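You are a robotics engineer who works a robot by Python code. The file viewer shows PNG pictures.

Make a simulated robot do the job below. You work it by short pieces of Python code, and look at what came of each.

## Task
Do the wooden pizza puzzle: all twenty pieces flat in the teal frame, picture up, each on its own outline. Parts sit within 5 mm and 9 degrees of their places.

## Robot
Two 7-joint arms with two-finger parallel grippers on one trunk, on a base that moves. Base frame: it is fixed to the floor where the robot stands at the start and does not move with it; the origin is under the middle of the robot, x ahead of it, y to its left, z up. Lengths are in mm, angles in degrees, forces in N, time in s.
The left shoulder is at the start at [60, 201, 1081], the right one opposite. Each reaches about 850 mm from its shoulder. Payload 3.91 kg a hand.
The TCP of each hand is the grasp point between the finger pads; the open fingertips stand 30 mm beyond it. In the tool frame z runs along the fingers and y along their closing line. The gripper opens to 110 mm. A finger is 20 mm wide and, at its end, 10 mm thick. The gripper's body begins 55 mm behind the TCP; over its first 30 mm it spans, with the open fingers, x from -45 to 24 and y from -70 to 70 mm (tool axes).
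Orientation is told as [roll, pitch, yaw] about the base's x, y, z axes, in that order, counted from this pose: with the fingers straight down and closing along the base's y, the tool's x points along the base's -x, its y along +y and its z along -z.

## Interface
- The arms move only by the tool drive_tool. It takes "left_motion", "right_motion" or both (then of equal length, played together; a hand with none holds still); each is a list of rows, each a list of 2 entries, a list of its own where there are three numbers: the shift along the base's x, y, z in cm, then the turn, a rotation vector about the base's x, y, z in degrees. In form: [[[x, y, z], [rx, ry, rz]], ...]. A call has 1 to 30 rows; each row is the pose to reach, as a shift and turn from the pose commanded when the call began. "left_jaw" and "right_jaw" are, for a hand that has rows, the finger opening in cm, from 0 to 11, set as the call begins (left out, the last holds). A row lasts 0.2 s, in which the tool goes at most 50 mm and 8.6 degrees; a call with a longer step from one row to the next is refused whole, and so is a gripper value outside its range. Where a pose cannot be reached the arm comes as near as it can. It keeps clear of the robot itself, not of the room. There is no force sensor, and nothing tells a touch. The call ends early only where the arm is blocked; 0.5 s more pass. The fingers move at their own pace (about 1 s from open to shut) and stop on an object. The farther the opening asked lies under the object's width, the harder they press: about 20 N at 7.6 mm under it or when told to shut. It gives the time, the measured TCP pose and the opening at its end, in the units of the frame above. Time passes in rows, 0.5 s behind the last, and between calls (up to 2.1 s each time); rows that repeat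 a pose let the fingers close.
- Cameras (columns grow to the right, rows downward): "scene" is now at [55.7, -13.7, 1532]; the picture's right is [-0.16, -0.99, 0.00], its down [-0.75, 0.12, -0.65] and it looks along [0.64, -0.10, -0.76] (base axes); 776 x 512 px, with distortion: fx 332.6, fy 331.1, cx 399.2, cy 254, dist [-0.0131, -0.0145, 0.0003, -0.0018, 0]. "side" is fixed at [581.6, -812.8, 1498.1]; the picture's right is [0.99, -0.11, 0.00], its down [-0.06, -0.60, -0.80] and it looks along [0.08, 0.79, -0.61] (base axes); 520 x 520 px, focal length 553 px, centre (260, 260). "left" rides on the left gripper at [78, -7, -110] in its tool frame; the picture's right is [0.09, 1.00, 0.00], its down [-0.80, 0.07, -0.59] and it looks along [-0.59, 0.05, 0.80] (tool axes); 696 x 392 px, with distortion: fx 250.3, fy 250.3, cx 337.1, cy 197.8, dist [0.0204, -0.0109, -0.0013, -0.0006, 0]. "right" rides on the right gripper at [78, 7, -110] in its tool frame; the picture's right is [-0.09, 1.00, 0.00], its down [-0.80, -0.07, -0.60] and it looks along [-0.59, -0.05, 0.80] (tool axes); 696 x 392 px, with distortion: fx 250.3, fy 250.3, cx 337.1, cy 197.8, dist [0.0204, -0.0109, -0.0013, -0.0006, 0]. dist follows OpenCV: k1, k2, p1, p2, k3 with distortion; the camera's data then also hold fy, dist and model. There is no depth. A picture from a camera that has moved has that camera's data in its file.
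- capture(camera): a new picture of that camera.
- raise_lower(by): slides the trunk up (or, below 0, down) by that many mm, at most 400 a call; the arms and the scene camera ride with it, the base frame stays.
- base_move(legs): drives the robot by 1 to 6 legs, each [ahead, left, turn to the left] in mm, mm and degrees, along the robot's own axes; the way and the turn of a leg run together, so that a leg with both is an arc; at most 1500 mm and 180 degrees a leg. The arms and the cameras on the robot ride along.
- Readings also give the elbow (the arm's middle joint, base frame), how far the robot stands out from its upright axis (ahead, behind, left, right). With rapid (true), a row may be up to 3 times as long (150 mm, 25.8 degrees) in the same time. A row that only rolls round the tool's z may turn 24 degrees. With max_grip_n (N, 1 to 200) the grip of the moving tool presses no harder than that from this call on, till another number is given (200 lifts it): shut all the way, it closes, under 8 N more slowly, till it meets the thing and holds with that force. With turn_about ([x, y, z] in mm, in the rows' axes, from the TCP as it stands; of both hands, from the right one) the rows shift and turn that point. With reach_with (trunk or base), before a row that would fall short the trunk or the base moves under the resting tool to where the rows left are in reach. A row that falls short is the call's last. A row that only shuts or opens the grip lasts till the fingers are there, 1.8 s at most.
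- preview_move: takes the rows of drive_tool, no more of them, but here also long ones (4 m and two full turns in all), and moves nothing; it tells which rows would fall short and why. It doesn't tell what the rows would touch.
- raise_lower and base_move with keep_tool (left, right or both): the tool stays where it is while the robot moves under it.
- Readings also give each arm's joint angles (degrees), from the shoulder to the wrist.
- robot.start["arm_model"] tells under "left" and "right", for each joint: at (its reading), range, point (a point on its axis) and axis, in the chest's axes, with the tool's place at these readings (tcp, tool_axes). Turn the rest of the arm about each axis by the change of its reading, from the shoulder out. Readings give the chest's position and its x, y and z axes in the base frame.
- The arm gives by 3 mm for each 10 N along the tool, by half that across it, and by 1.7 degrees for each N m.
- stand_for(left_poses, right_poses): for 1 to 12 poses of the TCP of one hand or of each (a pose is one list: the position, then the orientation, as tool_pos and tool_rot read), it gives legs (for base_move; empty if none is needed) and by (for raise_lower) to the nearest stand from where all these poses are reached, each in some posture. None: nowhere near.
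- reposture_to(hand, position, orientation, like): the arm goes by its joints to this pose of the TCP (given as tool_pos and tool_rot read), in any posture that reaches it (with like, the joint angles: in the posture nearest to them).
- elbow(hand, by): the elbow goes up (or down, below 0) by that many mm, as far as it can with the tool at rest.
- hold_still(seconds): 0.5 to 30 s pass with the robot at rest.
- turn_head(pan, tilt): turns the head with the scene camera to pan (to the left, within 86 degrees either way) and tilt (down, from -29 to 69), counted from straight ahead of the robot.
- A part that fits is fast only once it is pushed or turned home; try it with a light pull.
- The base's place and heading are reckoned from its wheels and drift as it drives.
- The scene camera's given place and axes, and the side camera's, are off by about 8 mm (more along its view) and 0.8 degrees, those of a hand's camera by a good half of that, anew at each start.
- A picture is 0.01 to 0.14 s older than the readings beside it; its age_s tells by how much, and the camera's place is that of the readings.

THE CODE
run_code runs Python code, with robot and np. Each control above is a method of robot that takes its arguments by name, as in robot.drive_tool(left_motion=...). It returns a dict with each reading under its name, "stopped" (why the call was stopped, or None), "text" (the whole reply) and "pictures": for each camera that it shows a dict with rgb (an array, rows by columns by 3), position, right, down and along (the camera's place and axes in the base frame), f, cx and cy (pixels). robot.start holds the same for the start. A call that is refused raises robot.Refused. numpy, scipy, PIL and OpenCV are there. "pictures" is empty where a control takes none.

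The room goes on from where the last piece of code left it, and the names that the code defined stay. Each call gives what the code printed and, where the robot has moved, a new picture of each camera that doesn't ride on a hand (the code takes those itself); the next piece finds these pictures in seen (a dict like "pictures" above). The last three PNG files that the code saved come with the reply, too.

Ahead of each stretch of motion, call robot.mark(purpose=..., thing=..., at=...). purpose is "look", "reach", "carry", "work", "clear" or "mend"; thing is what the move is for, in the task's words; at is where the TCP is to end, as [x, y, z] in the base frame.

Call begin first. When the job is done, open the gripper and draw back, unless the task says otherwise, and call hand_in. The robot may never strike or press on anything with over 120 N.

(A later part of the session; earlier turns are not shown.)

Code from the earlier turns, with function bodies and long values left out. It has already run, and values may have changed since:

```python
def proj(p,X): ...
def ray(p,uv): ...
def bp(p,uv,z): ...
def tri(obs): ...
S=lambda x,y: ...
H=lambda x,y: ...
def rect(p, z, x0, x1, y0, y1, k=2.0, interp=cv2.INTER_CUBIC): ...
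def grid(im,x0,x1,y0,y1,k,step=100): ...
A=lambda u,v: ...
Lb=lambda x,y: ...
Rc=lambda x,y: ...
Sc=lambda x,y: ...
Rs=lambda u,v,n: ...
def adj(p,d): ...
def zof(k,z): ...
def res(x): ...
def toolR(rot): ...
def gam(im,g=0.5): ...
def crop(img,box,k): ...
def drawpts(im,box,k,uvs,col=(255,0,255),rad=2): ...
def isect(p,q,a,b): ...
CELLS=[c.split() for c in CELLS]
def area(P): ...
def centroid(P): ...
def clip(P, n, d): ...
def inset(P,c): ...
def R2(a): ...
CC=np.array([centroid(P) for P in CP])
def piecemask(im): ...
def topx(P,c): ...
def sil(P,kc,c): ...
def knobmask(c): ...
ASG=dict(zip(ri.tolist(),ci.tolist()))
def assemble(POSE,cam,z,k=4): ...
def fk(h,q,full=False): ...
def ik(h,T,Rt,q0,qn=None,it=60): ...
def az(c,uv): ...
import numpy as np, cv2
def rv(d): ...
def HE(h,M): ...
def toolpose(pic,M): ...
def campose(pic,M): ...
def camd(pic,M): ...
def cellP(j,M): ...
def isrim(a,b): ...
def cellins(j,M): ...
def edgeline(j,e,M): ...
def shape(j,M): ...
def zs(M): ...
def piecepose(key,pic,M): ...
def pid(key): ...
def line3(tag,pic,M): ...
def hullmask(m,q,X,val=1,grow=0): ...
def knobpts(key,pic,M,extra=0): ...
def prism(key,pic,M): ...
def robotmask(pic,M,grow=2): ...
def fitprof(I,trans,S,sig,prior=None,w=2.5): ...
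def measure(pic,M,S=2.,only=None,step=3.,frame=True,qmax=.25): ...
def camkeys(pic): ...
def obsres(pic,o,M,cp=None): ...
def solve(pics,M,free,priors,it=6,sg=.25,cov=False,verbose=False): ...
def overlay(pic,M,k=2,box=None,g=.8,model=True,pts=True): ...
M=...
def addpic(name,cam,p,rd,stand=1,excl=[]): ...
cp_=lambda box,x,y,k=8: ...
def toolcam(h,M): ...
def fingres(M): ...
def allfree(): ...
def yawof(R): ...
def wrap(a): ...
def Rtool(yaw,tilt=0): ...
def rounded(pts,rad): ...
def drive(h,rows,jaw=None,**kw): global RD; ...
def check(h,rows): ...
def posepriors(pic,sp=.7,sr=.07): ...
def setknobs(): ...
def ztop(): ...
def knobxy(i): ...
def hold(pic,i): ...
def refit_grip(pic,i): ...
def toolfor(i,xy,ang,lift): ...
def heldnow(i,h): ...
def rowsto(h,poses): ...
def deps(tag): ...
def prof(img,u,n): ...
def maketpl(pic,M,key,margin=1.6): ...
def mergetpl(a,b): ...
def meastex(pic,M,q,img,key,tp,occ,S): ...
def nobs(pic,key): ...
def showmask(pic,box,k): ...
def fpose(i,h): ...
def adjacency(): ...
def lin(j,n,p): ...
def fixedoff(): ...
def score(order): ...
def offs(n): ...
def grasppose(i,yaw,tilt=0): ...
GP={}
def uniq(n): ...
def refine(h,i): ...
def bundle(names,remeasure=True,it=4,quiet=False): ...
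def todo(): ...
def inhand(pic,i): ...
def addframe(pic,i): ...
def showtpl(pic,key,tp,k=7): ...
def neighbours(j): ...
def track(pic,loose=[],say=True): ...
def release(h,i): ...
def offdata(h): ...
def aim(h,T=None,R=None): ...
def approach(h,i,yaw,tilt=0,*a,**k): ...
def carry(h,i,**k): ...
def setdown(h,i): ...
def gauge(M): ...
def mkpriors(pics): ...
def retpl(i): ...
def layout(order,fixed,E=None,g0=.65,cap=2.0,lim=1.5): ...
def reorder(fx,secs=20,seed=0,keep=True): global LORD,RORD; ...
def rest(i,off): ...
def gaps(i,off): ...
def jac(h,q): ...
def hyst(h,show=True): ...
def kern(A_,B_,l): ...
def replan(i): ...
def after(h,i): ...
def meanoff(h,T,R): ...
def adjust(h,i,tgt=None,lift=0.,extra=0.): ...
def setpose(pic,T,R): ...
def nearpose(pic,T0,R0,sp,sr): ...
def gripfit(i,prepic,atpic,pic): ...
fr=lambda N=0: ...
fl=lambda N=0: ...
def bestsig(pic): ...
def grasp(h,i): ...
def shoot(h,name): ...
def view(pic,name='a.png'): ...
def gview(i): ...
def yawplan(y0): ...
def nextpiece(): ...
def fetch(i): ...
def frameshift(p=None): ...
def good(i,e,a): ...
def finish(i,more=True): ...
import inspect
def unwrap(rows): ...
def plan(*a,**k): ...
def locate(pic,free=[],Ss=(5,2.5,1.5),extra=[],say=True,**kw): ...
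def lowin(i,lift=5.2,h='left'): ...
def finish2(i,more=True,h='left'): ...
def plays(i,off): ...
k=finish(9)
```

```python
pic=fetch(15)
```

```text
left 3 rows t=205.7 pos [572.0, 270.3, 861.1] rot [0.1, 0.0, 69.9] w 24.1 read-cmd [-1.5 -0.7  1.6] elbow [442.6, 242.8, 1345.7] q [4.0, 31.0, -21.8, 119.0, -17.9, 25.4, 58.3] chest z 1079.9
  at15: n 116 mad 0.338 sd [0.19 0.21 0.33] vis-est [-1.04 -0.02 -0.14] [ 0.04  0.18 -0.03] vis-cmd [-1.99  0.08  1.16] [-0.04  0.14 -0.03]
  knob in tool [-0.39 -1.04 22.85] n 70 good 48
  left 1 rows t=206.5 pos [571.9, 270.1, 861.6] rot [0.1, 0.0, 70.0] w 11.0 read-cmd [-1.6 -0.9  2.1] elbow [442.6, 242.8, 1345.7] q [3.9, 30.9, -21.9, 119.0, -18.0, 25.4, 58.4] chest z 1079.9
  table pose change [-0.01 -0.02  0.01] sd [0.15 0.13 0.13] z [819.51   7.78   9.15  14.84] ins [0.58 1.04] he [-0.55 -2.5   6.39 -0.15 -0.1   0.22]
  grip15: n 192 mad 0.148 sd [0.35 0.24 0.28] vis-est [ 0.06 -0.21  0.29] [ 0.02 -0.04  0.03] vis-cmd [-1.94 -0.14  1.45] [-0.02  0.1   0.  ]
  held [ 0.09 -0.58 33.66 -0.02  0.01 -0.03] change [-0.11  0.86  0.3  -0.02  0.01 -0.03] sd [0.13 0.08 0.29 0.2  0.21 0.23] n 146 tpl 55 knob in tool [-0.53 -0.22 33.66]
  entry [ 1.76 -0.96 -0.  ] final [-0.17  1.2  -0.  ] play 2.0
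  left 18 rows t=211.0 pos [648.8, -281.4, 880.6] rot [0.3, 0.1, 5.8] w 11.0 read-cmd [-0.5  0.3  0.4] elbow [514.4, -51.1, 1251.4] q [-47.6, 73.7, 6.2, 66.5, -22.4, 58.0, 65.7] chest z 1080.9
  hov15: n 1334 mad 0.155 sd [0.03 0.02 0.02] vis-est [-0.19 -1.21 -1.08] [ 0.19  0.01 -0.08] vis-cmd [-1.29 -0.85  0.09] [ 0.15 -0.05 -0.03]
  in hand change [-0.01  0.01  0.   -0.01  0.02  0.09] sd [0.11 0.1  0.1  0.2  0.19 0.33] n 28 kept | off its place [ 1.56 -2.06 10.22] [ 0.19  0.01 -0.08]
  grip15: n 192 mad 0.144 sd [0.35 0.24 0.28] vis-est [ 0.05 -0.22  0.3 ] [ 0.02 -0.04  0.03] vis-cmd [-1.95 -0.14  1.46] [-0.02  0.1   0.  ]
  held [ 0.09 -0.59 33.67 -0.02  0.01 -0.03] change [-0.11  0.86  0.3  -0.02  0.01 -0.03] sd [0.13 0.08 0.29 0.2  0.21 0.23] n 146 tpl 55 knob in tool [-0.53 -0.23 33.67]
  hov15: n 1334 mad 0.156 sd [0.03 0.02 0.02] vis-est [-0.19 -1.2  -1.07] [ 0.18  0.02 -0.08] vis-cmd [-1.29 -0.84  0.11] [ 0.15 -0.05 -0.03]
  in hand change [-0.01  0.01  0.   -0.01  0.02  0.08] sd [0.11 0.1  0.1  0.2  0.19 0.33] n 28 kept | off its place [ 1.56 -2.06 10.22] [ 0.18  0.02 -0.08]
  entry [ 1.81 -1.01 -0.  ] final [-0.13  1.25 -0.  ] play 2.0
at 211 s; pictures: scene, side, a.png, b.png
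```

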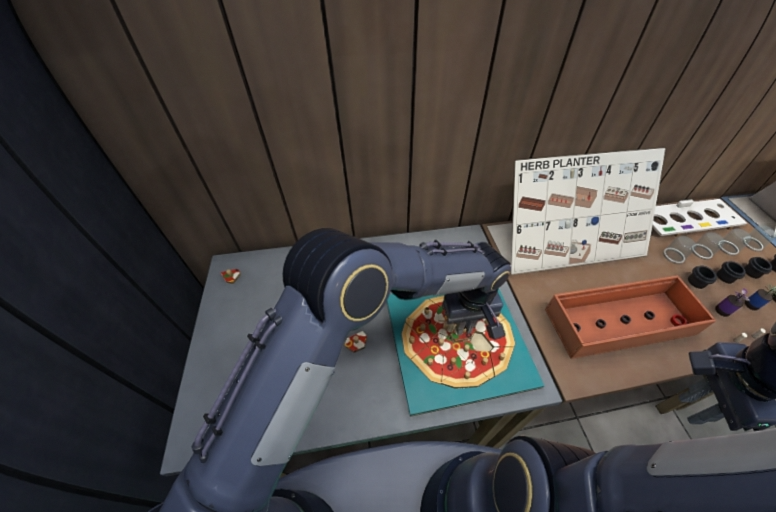

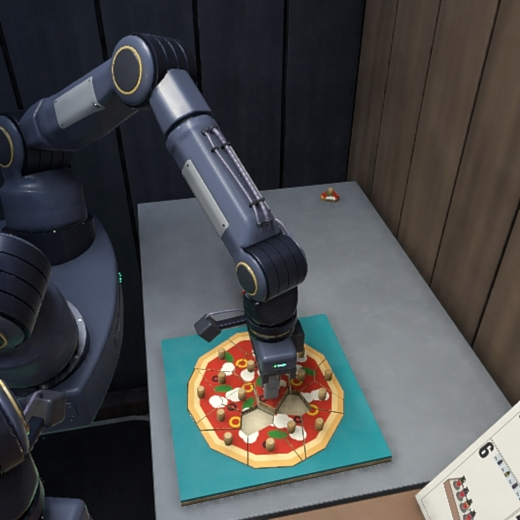

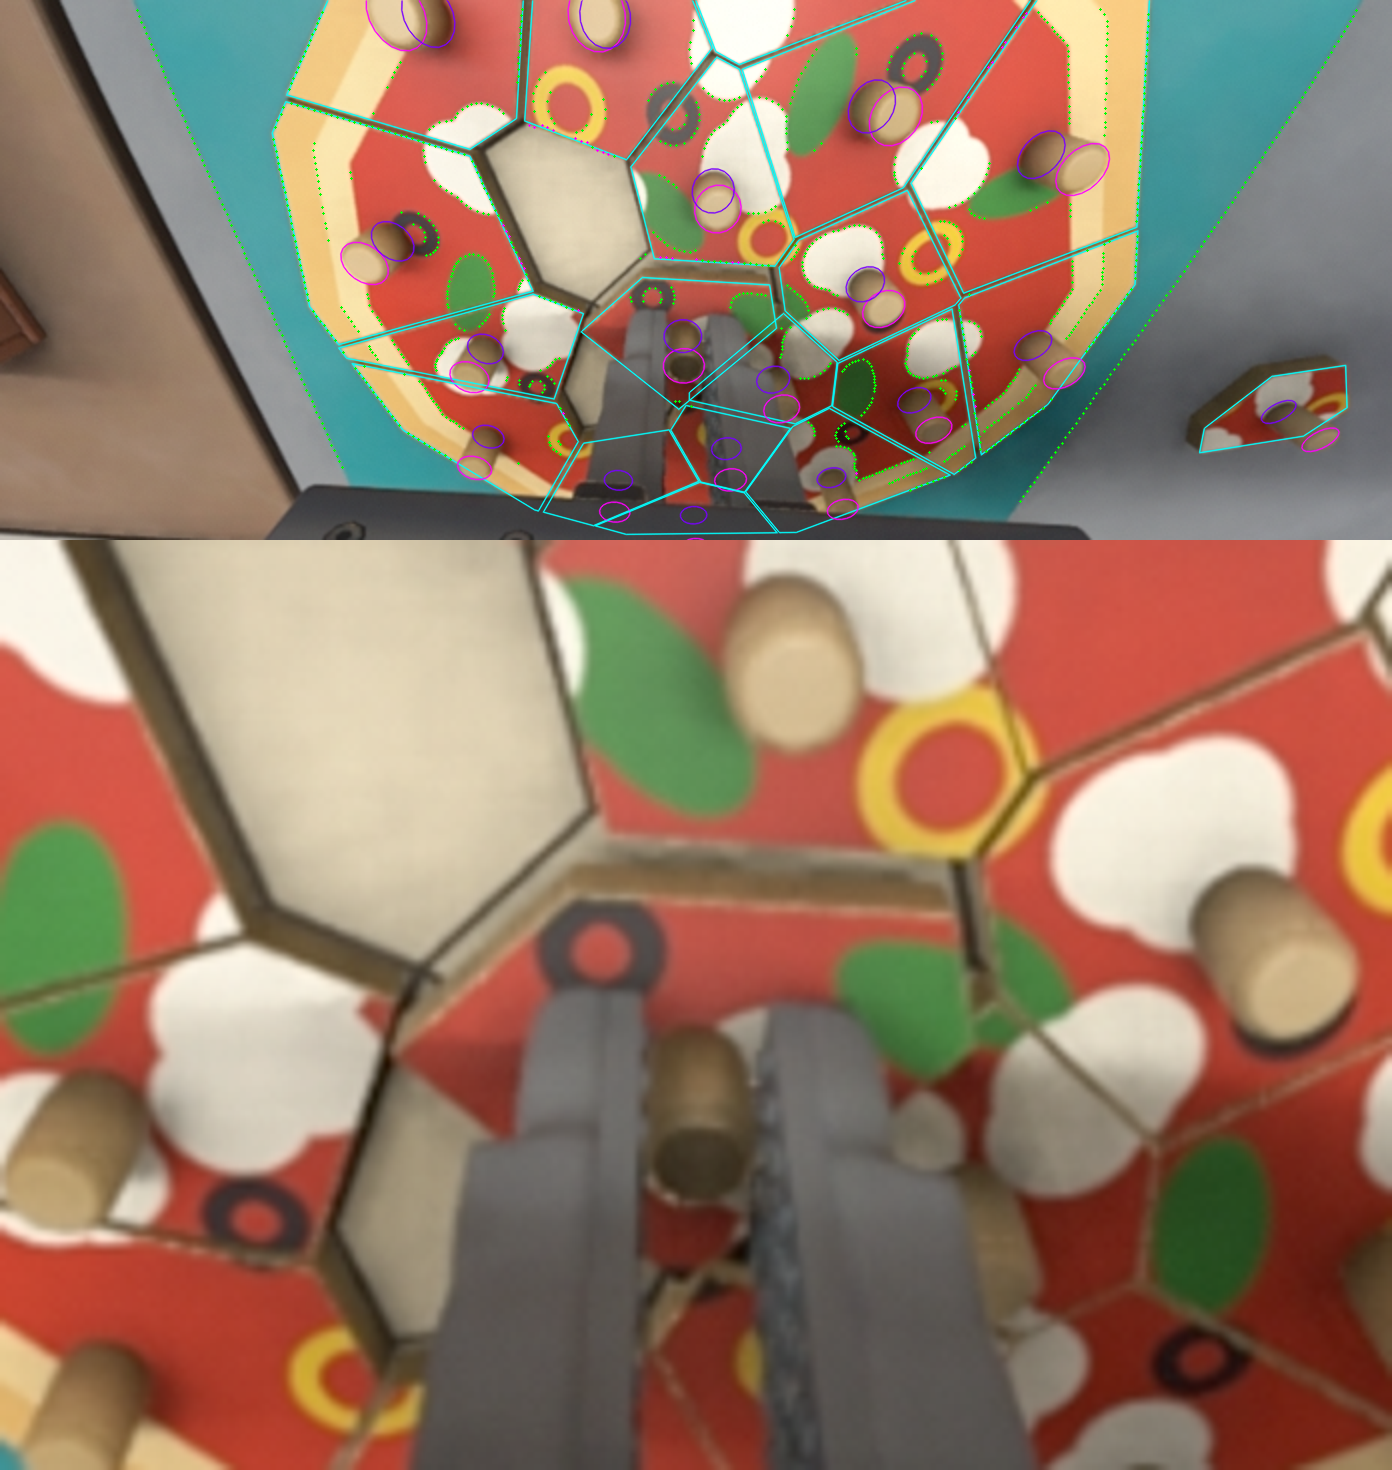

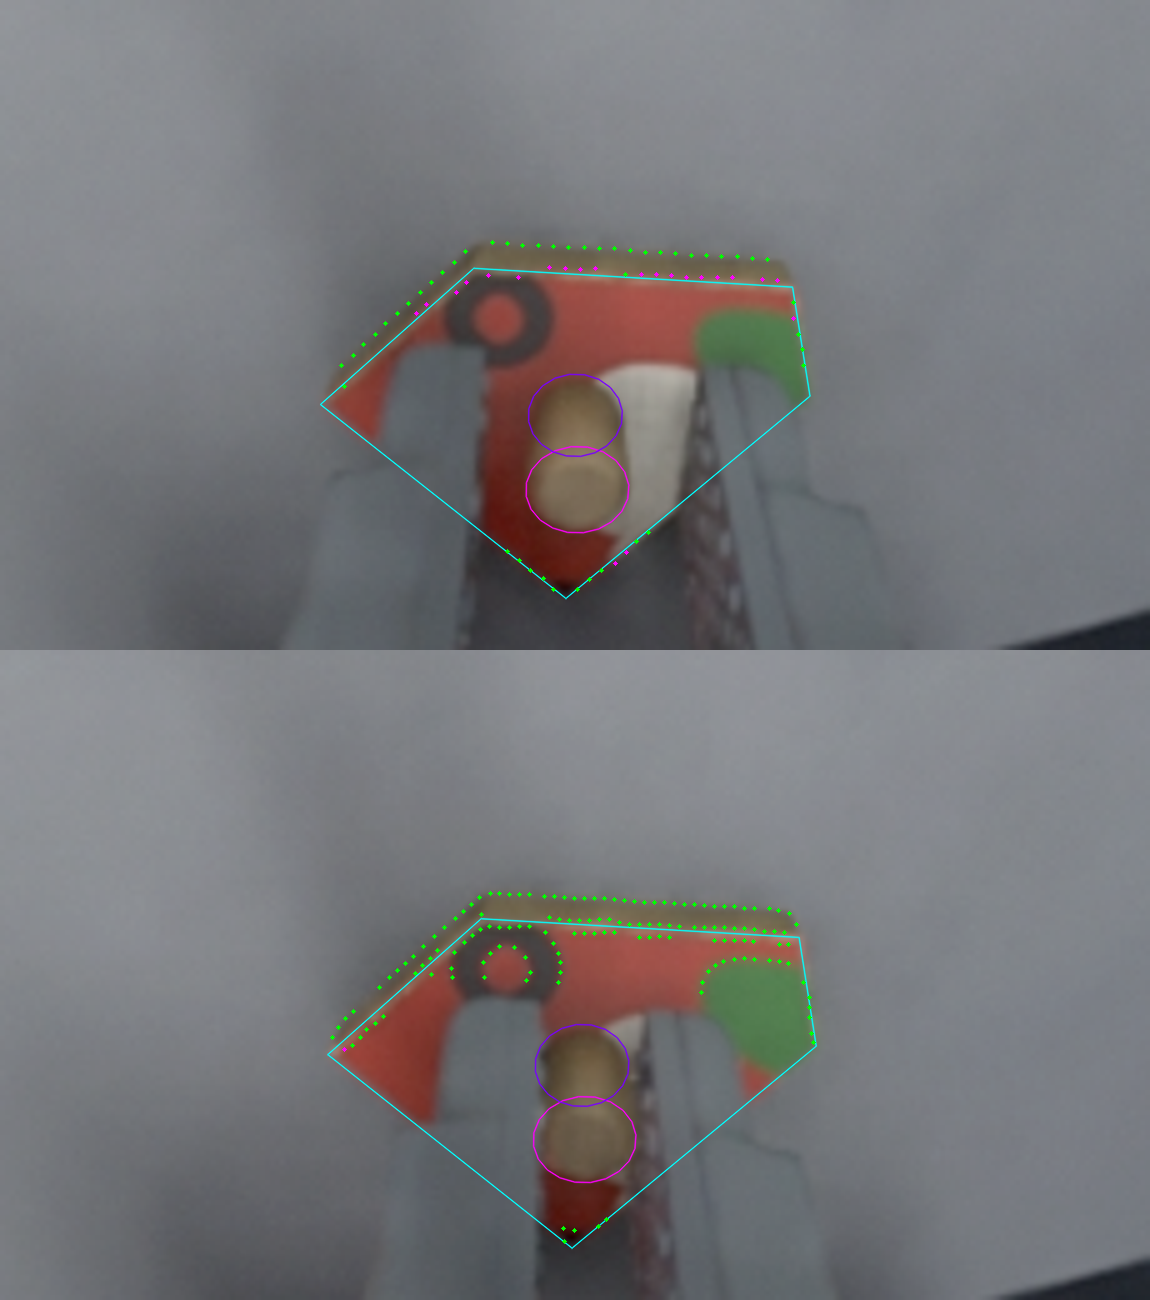

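```python
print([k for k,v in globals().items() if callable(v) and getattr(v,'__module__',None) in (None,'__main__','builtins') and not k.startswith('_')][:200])
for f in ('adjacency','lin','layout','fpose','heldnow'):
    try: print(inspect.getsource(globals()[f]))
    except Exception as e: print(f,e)
print([ (k,np.shape(v)) for k,v in M.items() if k[0] not in 'dtfh'])
```

```text
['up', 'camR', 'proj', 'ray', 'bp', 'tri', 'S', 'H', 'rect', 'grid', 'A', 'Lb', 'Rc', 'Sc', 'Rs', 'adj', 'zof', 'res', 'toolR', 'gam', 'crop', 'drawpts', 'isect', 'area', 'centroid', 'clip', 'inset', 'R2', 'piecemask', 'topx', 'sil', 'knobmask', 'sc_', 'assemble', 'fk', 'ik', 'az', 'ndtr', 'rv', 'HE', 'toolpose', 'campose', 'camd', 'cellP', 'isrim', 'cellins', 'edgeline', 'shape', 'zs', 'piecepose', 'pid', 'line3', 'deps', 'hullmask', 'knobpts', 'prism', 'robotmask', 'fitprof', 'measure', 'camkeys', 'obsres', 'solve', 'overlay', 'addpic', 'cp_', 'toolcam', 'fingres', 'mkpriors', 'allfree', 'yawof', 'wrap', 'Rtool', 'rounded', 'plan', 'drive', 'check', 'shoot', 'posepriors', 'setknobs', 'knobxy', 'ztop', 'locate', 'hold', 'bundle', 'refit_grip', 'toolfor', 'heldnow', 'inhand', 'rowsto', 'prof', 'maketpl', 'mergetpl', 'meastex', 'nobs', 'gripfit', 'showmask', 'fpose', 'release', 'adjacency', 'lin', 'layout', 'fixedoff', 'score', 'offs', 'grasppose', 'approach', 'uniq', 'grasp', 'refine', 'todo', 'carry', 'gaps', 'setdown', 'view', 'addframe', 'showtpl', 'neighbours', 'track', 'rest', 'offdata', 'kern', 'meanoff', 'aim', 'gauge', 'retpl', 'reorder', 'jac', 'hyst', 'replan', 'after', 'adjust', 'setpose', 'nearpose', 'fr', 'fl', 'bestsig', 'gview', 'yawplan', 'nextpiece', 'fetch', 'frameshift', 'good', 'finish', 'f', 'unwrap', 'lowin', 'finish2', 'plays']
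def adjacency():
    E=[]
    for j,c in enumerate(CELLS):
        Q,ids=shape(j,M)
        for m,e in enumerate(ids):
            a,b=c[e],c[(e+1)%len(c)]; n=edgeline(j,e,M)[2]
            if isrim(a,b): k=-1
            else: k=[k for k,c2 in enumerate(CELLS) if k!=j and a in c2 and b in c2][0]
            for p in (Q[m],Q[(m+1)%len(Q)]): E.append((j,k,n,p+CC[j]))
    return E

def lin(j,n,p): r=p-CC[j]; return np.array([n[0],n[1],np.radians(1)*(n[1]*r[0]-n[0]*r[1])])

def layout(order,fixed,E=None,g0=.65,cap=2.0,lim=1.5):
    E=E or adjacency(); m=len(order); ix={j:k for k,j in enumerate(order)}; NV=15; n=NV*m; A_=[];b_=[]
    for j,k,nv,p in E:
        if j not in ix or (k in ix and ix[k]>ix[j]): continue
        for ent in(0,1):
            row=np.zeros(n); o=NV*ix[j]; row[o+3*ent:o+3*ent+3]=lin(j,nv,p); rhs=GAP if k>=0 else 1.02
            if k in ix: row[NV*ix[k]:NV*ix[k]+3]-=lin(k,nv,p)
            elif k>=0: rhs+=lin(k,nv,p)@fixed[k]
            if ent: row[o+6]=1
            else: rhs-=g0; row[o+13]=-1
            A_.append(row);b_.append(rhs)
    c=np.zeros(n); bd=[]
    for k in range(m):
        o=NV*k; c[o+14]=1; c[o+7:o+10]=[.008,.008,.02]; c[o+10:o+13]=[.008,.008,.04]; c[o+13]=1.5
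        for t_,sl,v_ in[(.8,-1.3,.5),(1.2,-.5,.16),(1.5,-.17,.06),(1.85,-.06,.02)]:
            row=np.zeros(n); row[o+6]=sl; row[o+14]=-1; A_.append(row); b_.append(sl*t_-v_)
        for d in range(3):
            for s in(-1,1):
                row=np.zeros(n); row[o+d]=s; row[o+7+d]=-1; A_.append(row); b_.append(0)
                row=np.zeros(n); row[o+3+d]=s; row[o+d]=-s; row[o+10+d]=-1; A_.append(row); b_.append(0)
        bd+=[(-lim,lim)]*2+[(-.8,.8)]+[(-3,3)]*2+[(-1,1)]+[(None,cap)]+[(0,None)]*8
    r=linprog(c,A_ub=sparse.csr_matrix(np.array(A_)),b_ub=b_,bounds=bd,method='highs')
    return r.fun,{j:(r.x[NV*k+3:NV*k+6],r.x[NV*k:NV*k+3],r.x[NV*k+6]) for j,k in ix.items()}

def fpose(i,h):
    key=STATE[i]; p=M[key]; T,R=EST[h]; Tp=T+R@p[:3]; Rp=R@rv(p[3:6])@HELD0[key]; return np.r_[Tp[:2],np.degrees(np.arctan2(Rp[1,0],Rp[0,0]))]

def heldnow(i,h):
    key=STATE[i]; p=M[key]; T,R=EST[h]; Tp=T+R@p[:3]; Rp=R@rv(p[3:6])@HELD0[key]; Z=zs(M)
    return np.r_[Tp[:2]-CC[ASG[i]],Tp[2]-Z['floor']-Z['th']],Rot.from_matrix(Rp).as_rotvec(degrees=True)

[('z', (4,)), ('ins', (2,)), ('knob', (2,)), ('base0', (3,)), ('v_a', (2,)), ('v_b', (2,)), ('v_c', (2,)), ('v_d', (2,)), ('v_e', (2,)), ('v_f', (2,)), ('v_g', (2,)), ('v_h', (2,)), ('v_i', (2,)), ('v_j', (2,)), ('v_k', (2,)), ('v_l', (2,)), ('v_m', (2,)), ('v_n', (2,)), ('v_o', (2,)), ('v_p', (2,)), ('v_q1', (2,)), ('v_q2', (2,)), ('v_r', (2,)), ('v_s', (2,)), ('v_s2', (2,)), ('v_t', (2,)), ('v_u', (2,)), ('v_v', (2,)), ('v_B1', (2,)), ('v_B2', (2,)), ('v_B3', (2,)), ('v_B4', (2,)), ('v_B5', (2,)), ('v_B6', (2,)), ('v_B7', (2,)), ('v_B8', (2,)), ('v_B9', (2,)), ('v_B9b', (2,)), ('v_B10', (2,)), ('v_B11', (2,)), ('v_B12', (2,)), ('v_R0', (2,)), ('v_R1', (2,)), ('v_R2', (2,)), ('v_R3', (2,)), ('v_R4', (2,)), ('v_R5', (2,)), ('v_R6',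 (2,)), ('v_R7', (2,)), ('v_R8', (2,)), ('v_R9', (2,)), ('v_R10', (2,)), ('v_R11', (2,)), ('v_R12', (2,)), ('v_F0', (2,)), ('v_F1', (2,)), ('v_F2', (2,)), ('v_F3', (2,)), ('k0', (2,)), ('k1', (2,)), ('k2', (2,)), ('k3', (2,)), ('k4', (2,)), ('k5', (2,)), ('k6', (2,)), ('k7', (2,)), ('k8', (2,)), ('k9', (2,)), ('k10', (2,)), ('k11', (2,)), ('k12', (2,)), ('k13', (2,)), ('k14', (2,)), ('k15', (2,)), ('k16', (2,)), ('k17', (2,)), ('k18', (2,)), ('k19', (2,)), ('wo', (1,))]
at 211 s; pictures: none, as the robot has not moved
```

```python
def poly(j,off): return shape(j,M)[0]@R2(off[2]).T+CC[j]+off[:2]
def sep(P,Q):
    best=-1e9
    for A_,B_ in((P,Q),(Q,P)):
        c=A_.mean(0)
        for m in range(len(A_)):
            d=A_[(m+1)%len(A_)]-A_[m]; n=np.array([d[1],-d[0]])/np.linalg.norm(d)
            if n@(A_[m]-c)<0: n=-n
            best=max(best,((B_-A_[m])@n).min())
    return best
def pgaps(i,off):
    j=ASG[i]; P=poly(j,np.array(off,float)); return {k:round(float(s),2) for k,o in fixedoff().items() if k!=j and (s:=sep(P,poly(k,o)))<4}
print(CELLS[16],CELLS[14],CELLS[17],CELLS[4])
for off in (GP[15]['ent'],[1.3,-.3,0],[1.2,0,0],[1,.2,0],GP[15]['fin'],[0,1.6,0],[.2,1.2,0]): print(np.round(off,2),pgaps(15,off),gaps(15,np.array(off)),plays(15,off))
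```

```text
['k', 'j', 'o', 'n', 'l'] ['c', 'f', 'k', 'l', 'e', 'd'] ['l', 'n', 't', 'u', 'v', 'm'] ['B4', 'e', 'l', 'm', 'B5']
[ 1.81 -1.01 -0.  ] {18: 2.08, 15: 2.07, 4: 1.98, 19: 3.68} {15: 2.0, 19: 3.61, 18: 2.0} (0.79, {17: 1.42, 14: 0.65})
[ 1.3 -0.3  0. ] {18: 1.66, 15: 1.75, 4: 2.57, 19: 2.82} {15: 1.68, 19: 2.75, 18: 1.59} (0.34, {17: 1.47, 14: 1.0})
[1.2 0.  0. ] {18: 1.6, 15: 1.55, 4: 2.84, 19: 2.51} {15: 1.48, 19: 2.44, 18: 1.52} (0.28, {17: 1.47, 14: 1.11})
[1.  0.2 0. ] {18: 1.42, 15: 1.49, 4: 2.99, 19: 2.24} {15: 1.42, 19: 2.17, 18: 1.35} (0.22, {17: 1.47, 14: 1.23})
[-0.13  1.25 -0.  ] {18: 0.42, 15: 1.23, 4: 3.78, 19: 0.81} {15: 1.16, 19: 0.74, 18: 0.35} (0.09, {17: 1.47, 14: 1.84})
[0.  1.6 0. ] {18: 0.6, 15: 0.86, 19: 0.55} {15: 0.79, 19: 0.48, 18: 0.53} (0.09, {17: 1.47, 14: 1.87})
[0.2 1.2 0. ] {18: 0.75, 15: 1.08, 4: 3.8, 19: 1.0} {15: 1.01, 19: 0.93, 18: 0.68} (0.1, {17: 1.47, 14: 1.75})
at 211 s; pictures: none, as the robot has not moved
```

```python
GP[15]['ent']=np.array([1.7,-.8,0.]); GP[15]['fin']=np.array([-.1,1.4,0.]); k=finish(15); print(k)
```

```text
mean offset [-1.1   0.34  1.16  0.04 -0.06  0.05]
  left 5 rows t=212.2 pos [646.0, -278.8, 870.1] rot [0.3, 0.0, 5.8] w 11.0 read-cmd [-1.5  0.5  1.2] elbow [516.6, -54.9, 1252.9] q [-47.4, 74.3, 5.9, 67.5, -22.6, 56.3, 65.9] chest z 1081.0
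  set15: n 1308 mad 0.137 sd [0.02 0.02 0.02] vis-est [ 0.18 -1.01  0.2 ] [ 0.17 -0.01 -0.08] vis-cmd [-0.92 -0.68  1.35] [ 0.21 -0.06 -0.03]
  in hand change [-0.01  0.01  0.   -0.01  0.01  0.04] sd [0.11 0.1  0.1  0.2  0.19 0.33] n 28 kept | off its place [0.08 0.48 0.1 ] [ 0.17 -0.01 -0.08]
  wanted [-0.1  1.4  0. ] gaps {15: 1.71, 19: 1.53, 18: 0.51}
  now [0.09 0.49 0.09] [ 0.17 -0.03 -0.08] gaps {15: 1.61, 19: 1.52, 18: 0.51} rest (0.11, [(17, 1.47)]) planned (0.09, [(17, 1.49)])
  left 1 rows t=213.0 pos [645.6, -279.1, 869.5] rot [0.3, 0.1, 5.8] w 24.1 read-cmd [-1.9  0.2  0.6] elbow [516.6, -54.9, 1252.9] q [-47.4, 74.2, 5.9, 67.8, -22.6, 56.2, 66.0] chest z 1080.9
  rel15: n 1206 mad 0.130 sd [0.03 0.02 0.02] vis-est [-1.12  0.62 -1.01] [-0.01  0.06  0.03] vis-cmd [-2.05 -0.05  0.34] [ 0.2  -0.03 -0.  ]
  released: off [-0.08  0.75 -0.02] shift [-0.17  0.25  0.06] sd [0.07 0.08 0.21] n 43
  plan [(12, 10, np.float64(-87.9), -78), (8, -55, np.float64(132.8), 78)]
  left 10 rows t=215.4 pos [649.3, -35.1, 887.3] rot [0.1, 0.0, 10.0] w 24.1 read-cmd [-2.7  2.   0.8] elbow [506.3, 110.0, 1331.2] q [-27.1, 48.5, -0.4, 104.1, -27.9, 40.1, 54.9] chest z 1082.0
  pre12: n 582 mad 0.186 sd [0.11 0.06 0.22] vis-est [-1.39  1.26 -0.43] [ 0.08 -0.01 -0.08] vis-cmd [-2.42  1.51  0.84] [ 0.08 -0.02 -0.05]
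  piece 12 moved in model [-0.13  0.14  0.06] n 51 mad 0.2
12
at 215 s; pictures: scene, side, a.png, c.png
```

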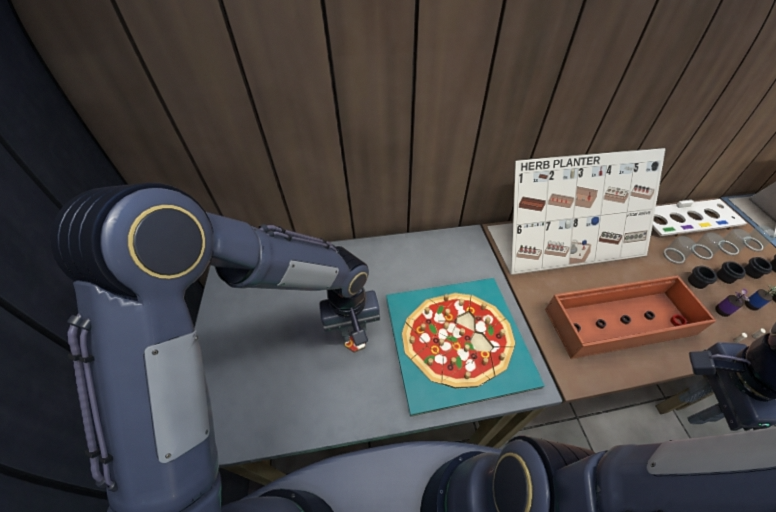

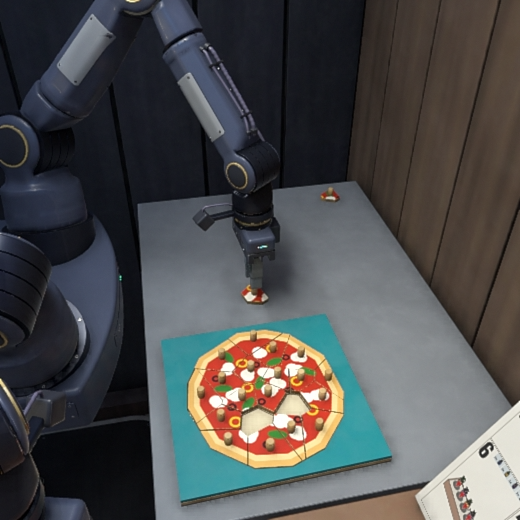

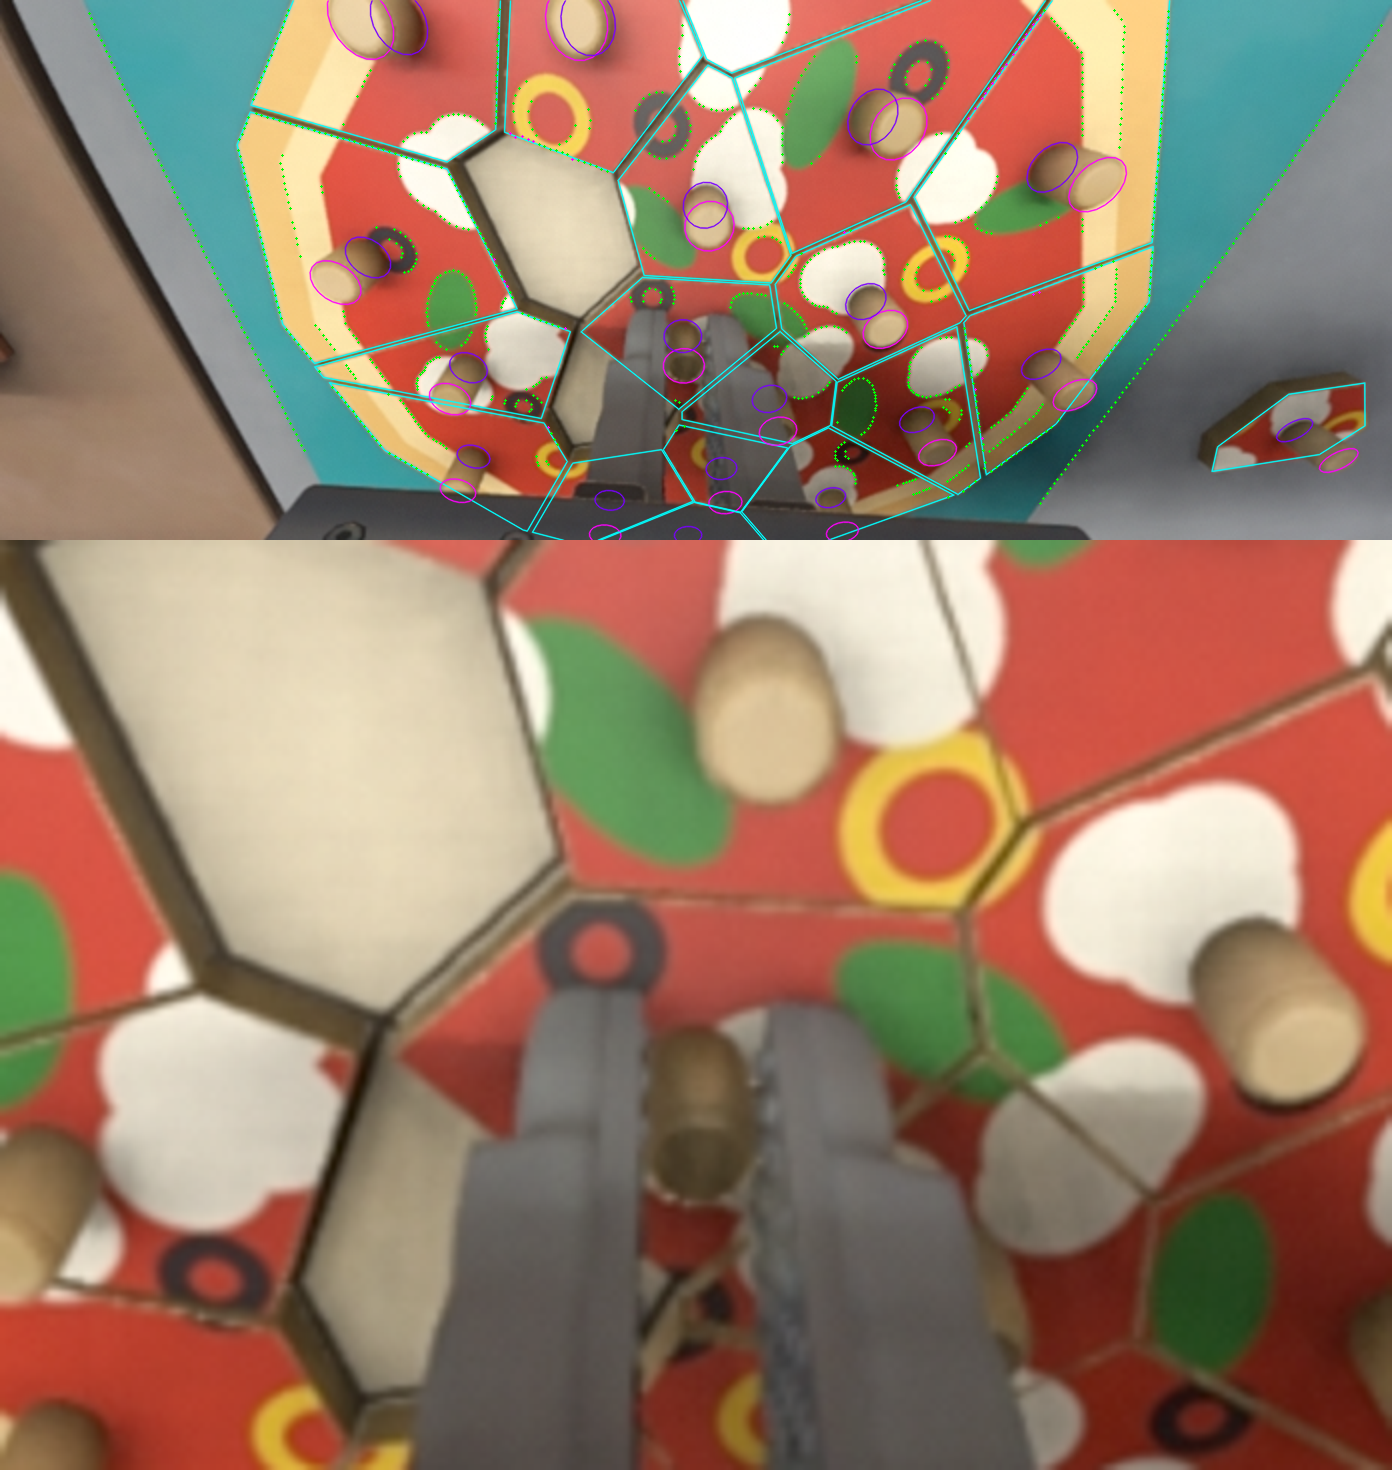

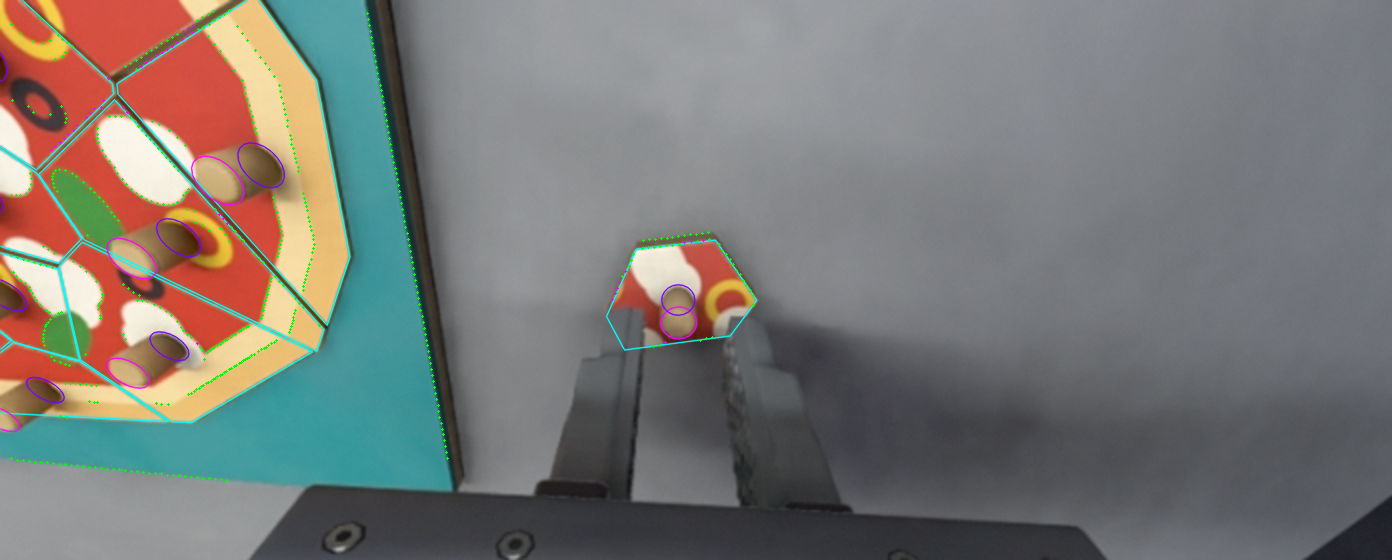

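```python
pic=fetch(12)
```

```text
left 3 rows t=216.5 pos [650.7, -37.1, 860.7] rot [0.1, -0.1, 10.0] w 24.1 read-cmd [-1.2 -0.1  1.2] elbow [521.7, 94.1, 1319.7] q [-27.0, 52.4, -1.7, 103.8, -29.0, 36.4, 55.8] chest z 1082.0
  at12: n 499 mad 0.193 sd [0.09 0.07 0.18] vis-est [-0.06 -0.36 -0.68] [ 0.08 -0.06 -0.07] vis-cmd [-1.14 -0.07  0.57] [ 0.08 -0.07 -0.04]
  knob in tool [-0.07  0.3  22.32] n 42 good 36
  left 1 rows t=217.2 pos [650.7, -36.7, 861.2] rot [0.1, 0.0, 10.0] w 10.7 read-cmd [-1.2  0.3  1.7] elbow [521.7, 94.1, 1319.7] q [-27.0, 52.3, -1.7, 103.7, -28.9, 36.6, 55.7] chest z 1082.0
  table pose change [ 0.15 -0.12 -0.11] sd [0.07 0.06 0.11] z [819.51   7.78   9.15  14.84] ins [0.58 1.05] he [-0.56 -2.51  6.44 -0.16 -0.1   0.22]
  grip12: n 547 mad 0.184 sd [0.09 0.07 0.2 ] vis-est [-0.04  0.39  0.44] [0.01 0.06 0.01] vis-cmd [-1.18  0.32  1.01] [ 0.09 -0.01 -0.03]
  held [-0.58 -0.65 33.26 -0.   -0.06  0.03] change [ 0.01 -0.05  0.44 -0.   -0.06  0.03] sd [0.1  0.09 0.22 0.21 0.2  0.33] n 88 tpl 60 knob in tool [-0.06  0.18 33.26]
  entry [-0.02  0.17  0.02] final [-0.    0.17  0.02] play 1.49
  left 15 rows t=220.6 pos [623.7, -321.2, 882.8] rot [0.0, 0.1, -78.0] w 10.7 read-cmd [-0.9 -0.3  2.9] elbow [534.8, -51.2, 1222.6] q [-43.9, 78.6, 23.2, 62.2, -39.4, 64.4, -6.2] chest z 1079.2
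  hov12: n 1037 mad 0.189 sd [0.03 0.03 0.03] vis-est [ 0.39 -1.08  1.19] [-0.02 -0.07 -0.11] vis-cmd [-0.62 -0.88  2.26] [-0.06 -0.08 -0.08]
  in hand change [ 0.1  -0.13 -0.   -0.01  0.    0.14] sd [0.12 0.1  0.1  0.2  0.2  0.28] n 17 kept | off its place [ 0.41 -0.93 12.49] [-0.02 -0.07 -0.08]
  grip12: n 547 mad 0.184 sd [0.09 0.07 0.2 ] vis-est [-0.04  0.39  0.46] [0.01 0.06 0.01] vis-cmd [-1.18  0.32  1.03] [ 0.09 -0.01 -0.03]
  held [-0.58 -0.64 33.28 -0.   -0.06  0.03] change [ 0.01 -0.05  0.45 -0.   -0.06  0.03] sd [0.1  0.09 0.22 0.21 0.2  0.33] n 88 tpl 60 knob in tool [-0.07  0.19 33.28]
  hov12: n 1038 mad 0.190 sd [0.03 0.03 0.03] vis-est [ 0.39 -1.08  1.21] [-0.02 -0.07 -0.11] vis-cmd [-0.62 -0.88  2.28] [-0.06 -0.08 -0.08]
  in hand change [ 0.08 -0.12 -0.01 -0.01 -0.    0.19] sd [0.12 0.11 0.1  0.2  0.2  0.27] n 18 kept | off its place [ 0.41 -0.93 12.49] [-0.02 -0.07 -0.08]
  entry [-0.01  0.21  0.01] final [-0.    0.21  0.01] play 1.46
at 221 s; pictures: scene, side, a.png, b.png
```

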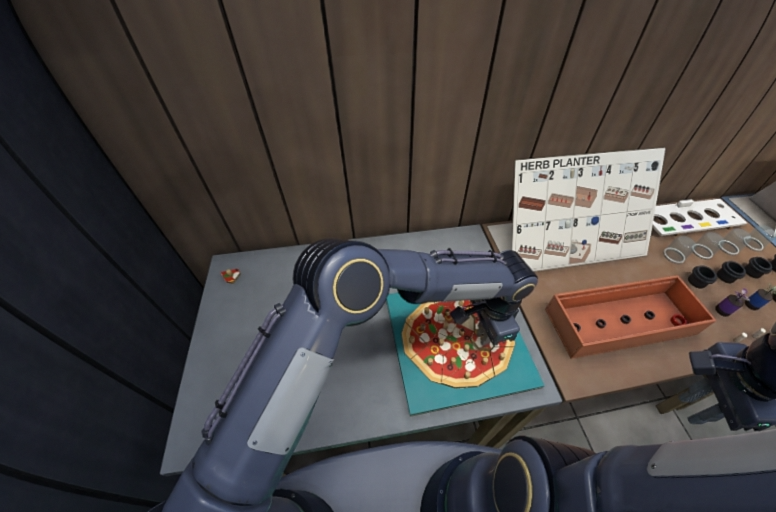

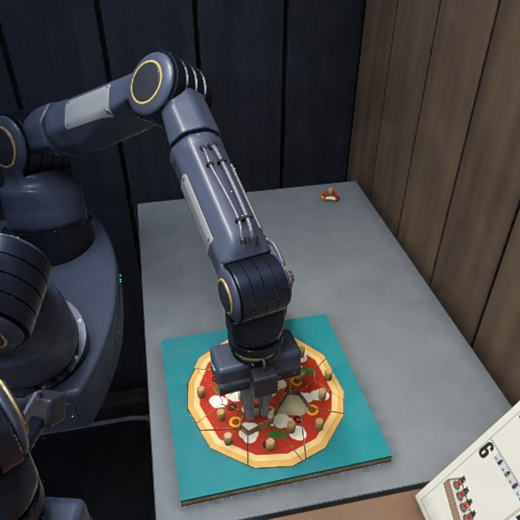

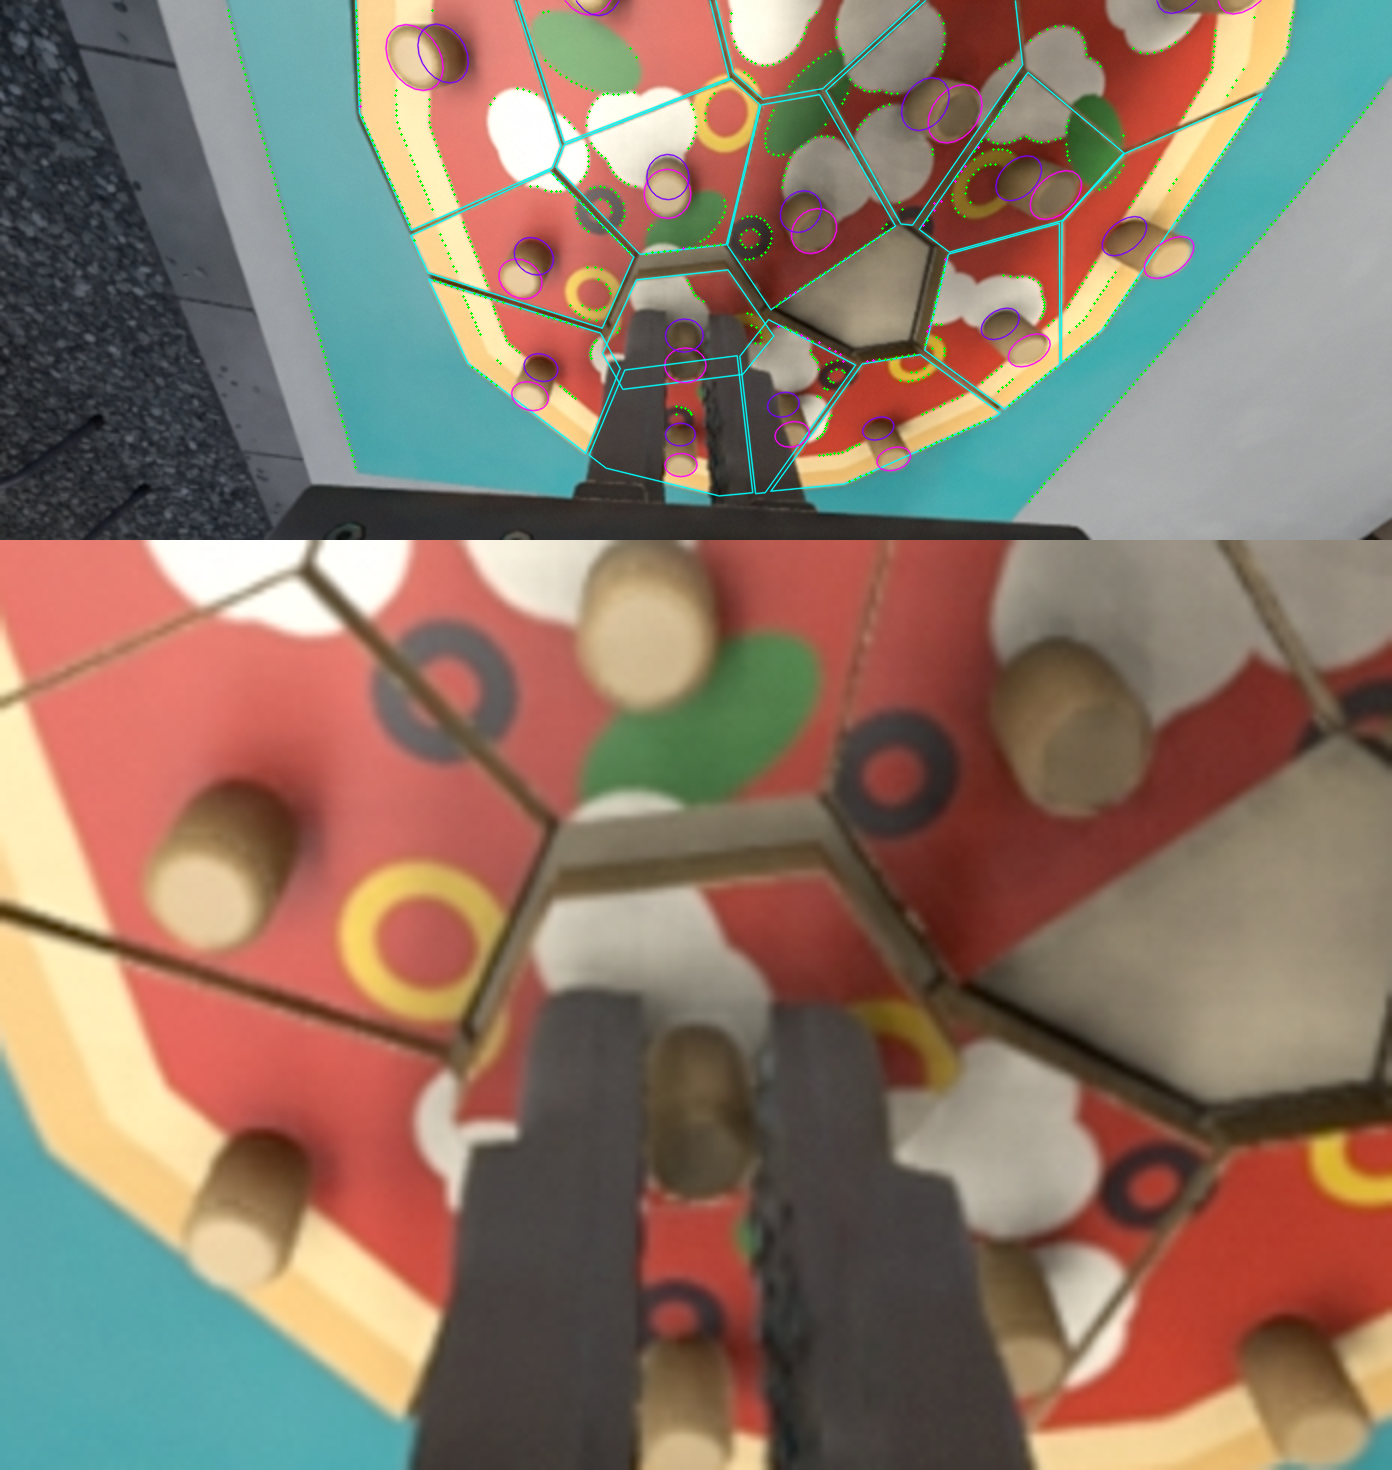

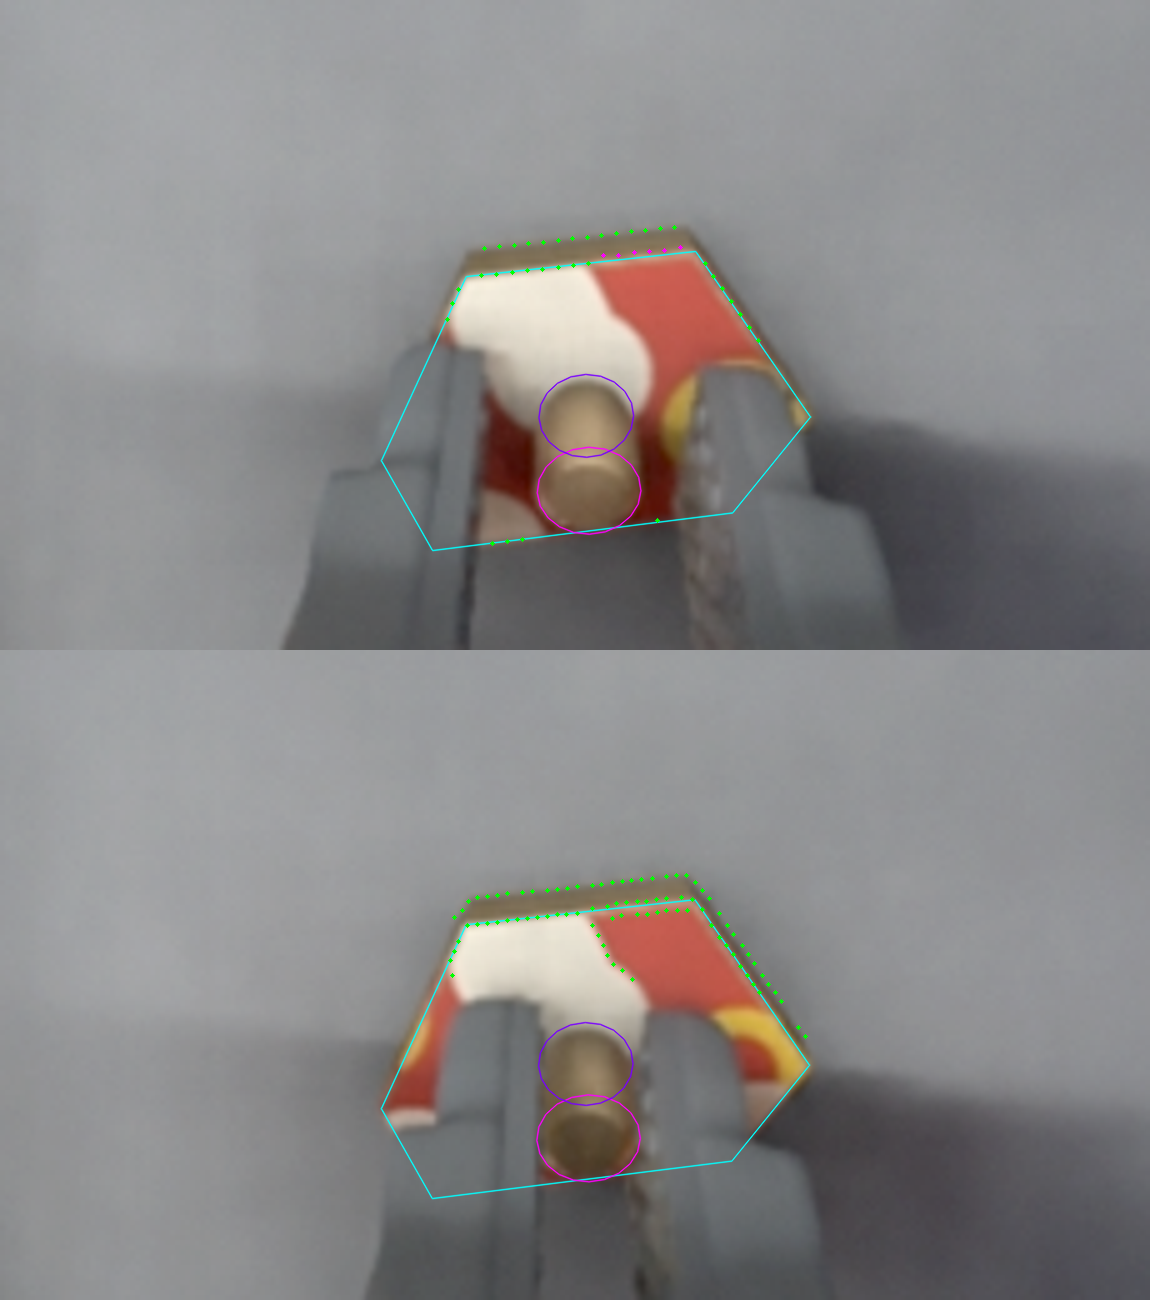

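```python
ent=GP[12]['ent'].copy(); print(pgaps(12,ent))
GP[12]['ent']=ent+np.array([0,.3,0]); e,a=lowin(12); GP[12]['ent']=ent
```

```text
{6: 2.11, 18: 1.53, 4: 1.53, 16: 1.55, 7: 1.53, 5: 1.62}
  mean offset [-1.    0.18  1.1   0.01 -0.05  0.03]
  left 3 rows t=221.7 pos [623.8, -320.8, 874.5] rot [0.0, 0.1, -78.0] w 10.7 read-cmd [-0.8 -0.2  0.7] elbow [535.3, -51.6, 1215.7] q [-43.1, 79.5, 24.5, 62.7, -41.3, 64.1, -5.1] chest z 1079.2
  low12: n 1020 mad 0.169 sd [0.03 0.03 0.03] vis-est [-1.06 -0.55 -0.01] [ 0.02 -0.04 -0.02] vis-cmd [-2.06 -0.38  1.08] [ 0.03 -0.09  0.01]
  in hand change [ 0.08 -0.12 -0.01 -0.02 -0.    0.23] sd [0.12 0.11 0.1  0.2  0.2  0.28] n 18 kept | off its place [-1.05 -0.03  5.19] [ 0.02 -0.04 -0.01]
  wanted [-0.01  0.51  0.01] gaps {16: 2.31, 18: 1.27, 7: 0.46, 6: 1.07, 5: 1.79, 4: 2.4}
at 222 s; pictures: scene, side, a.png
```

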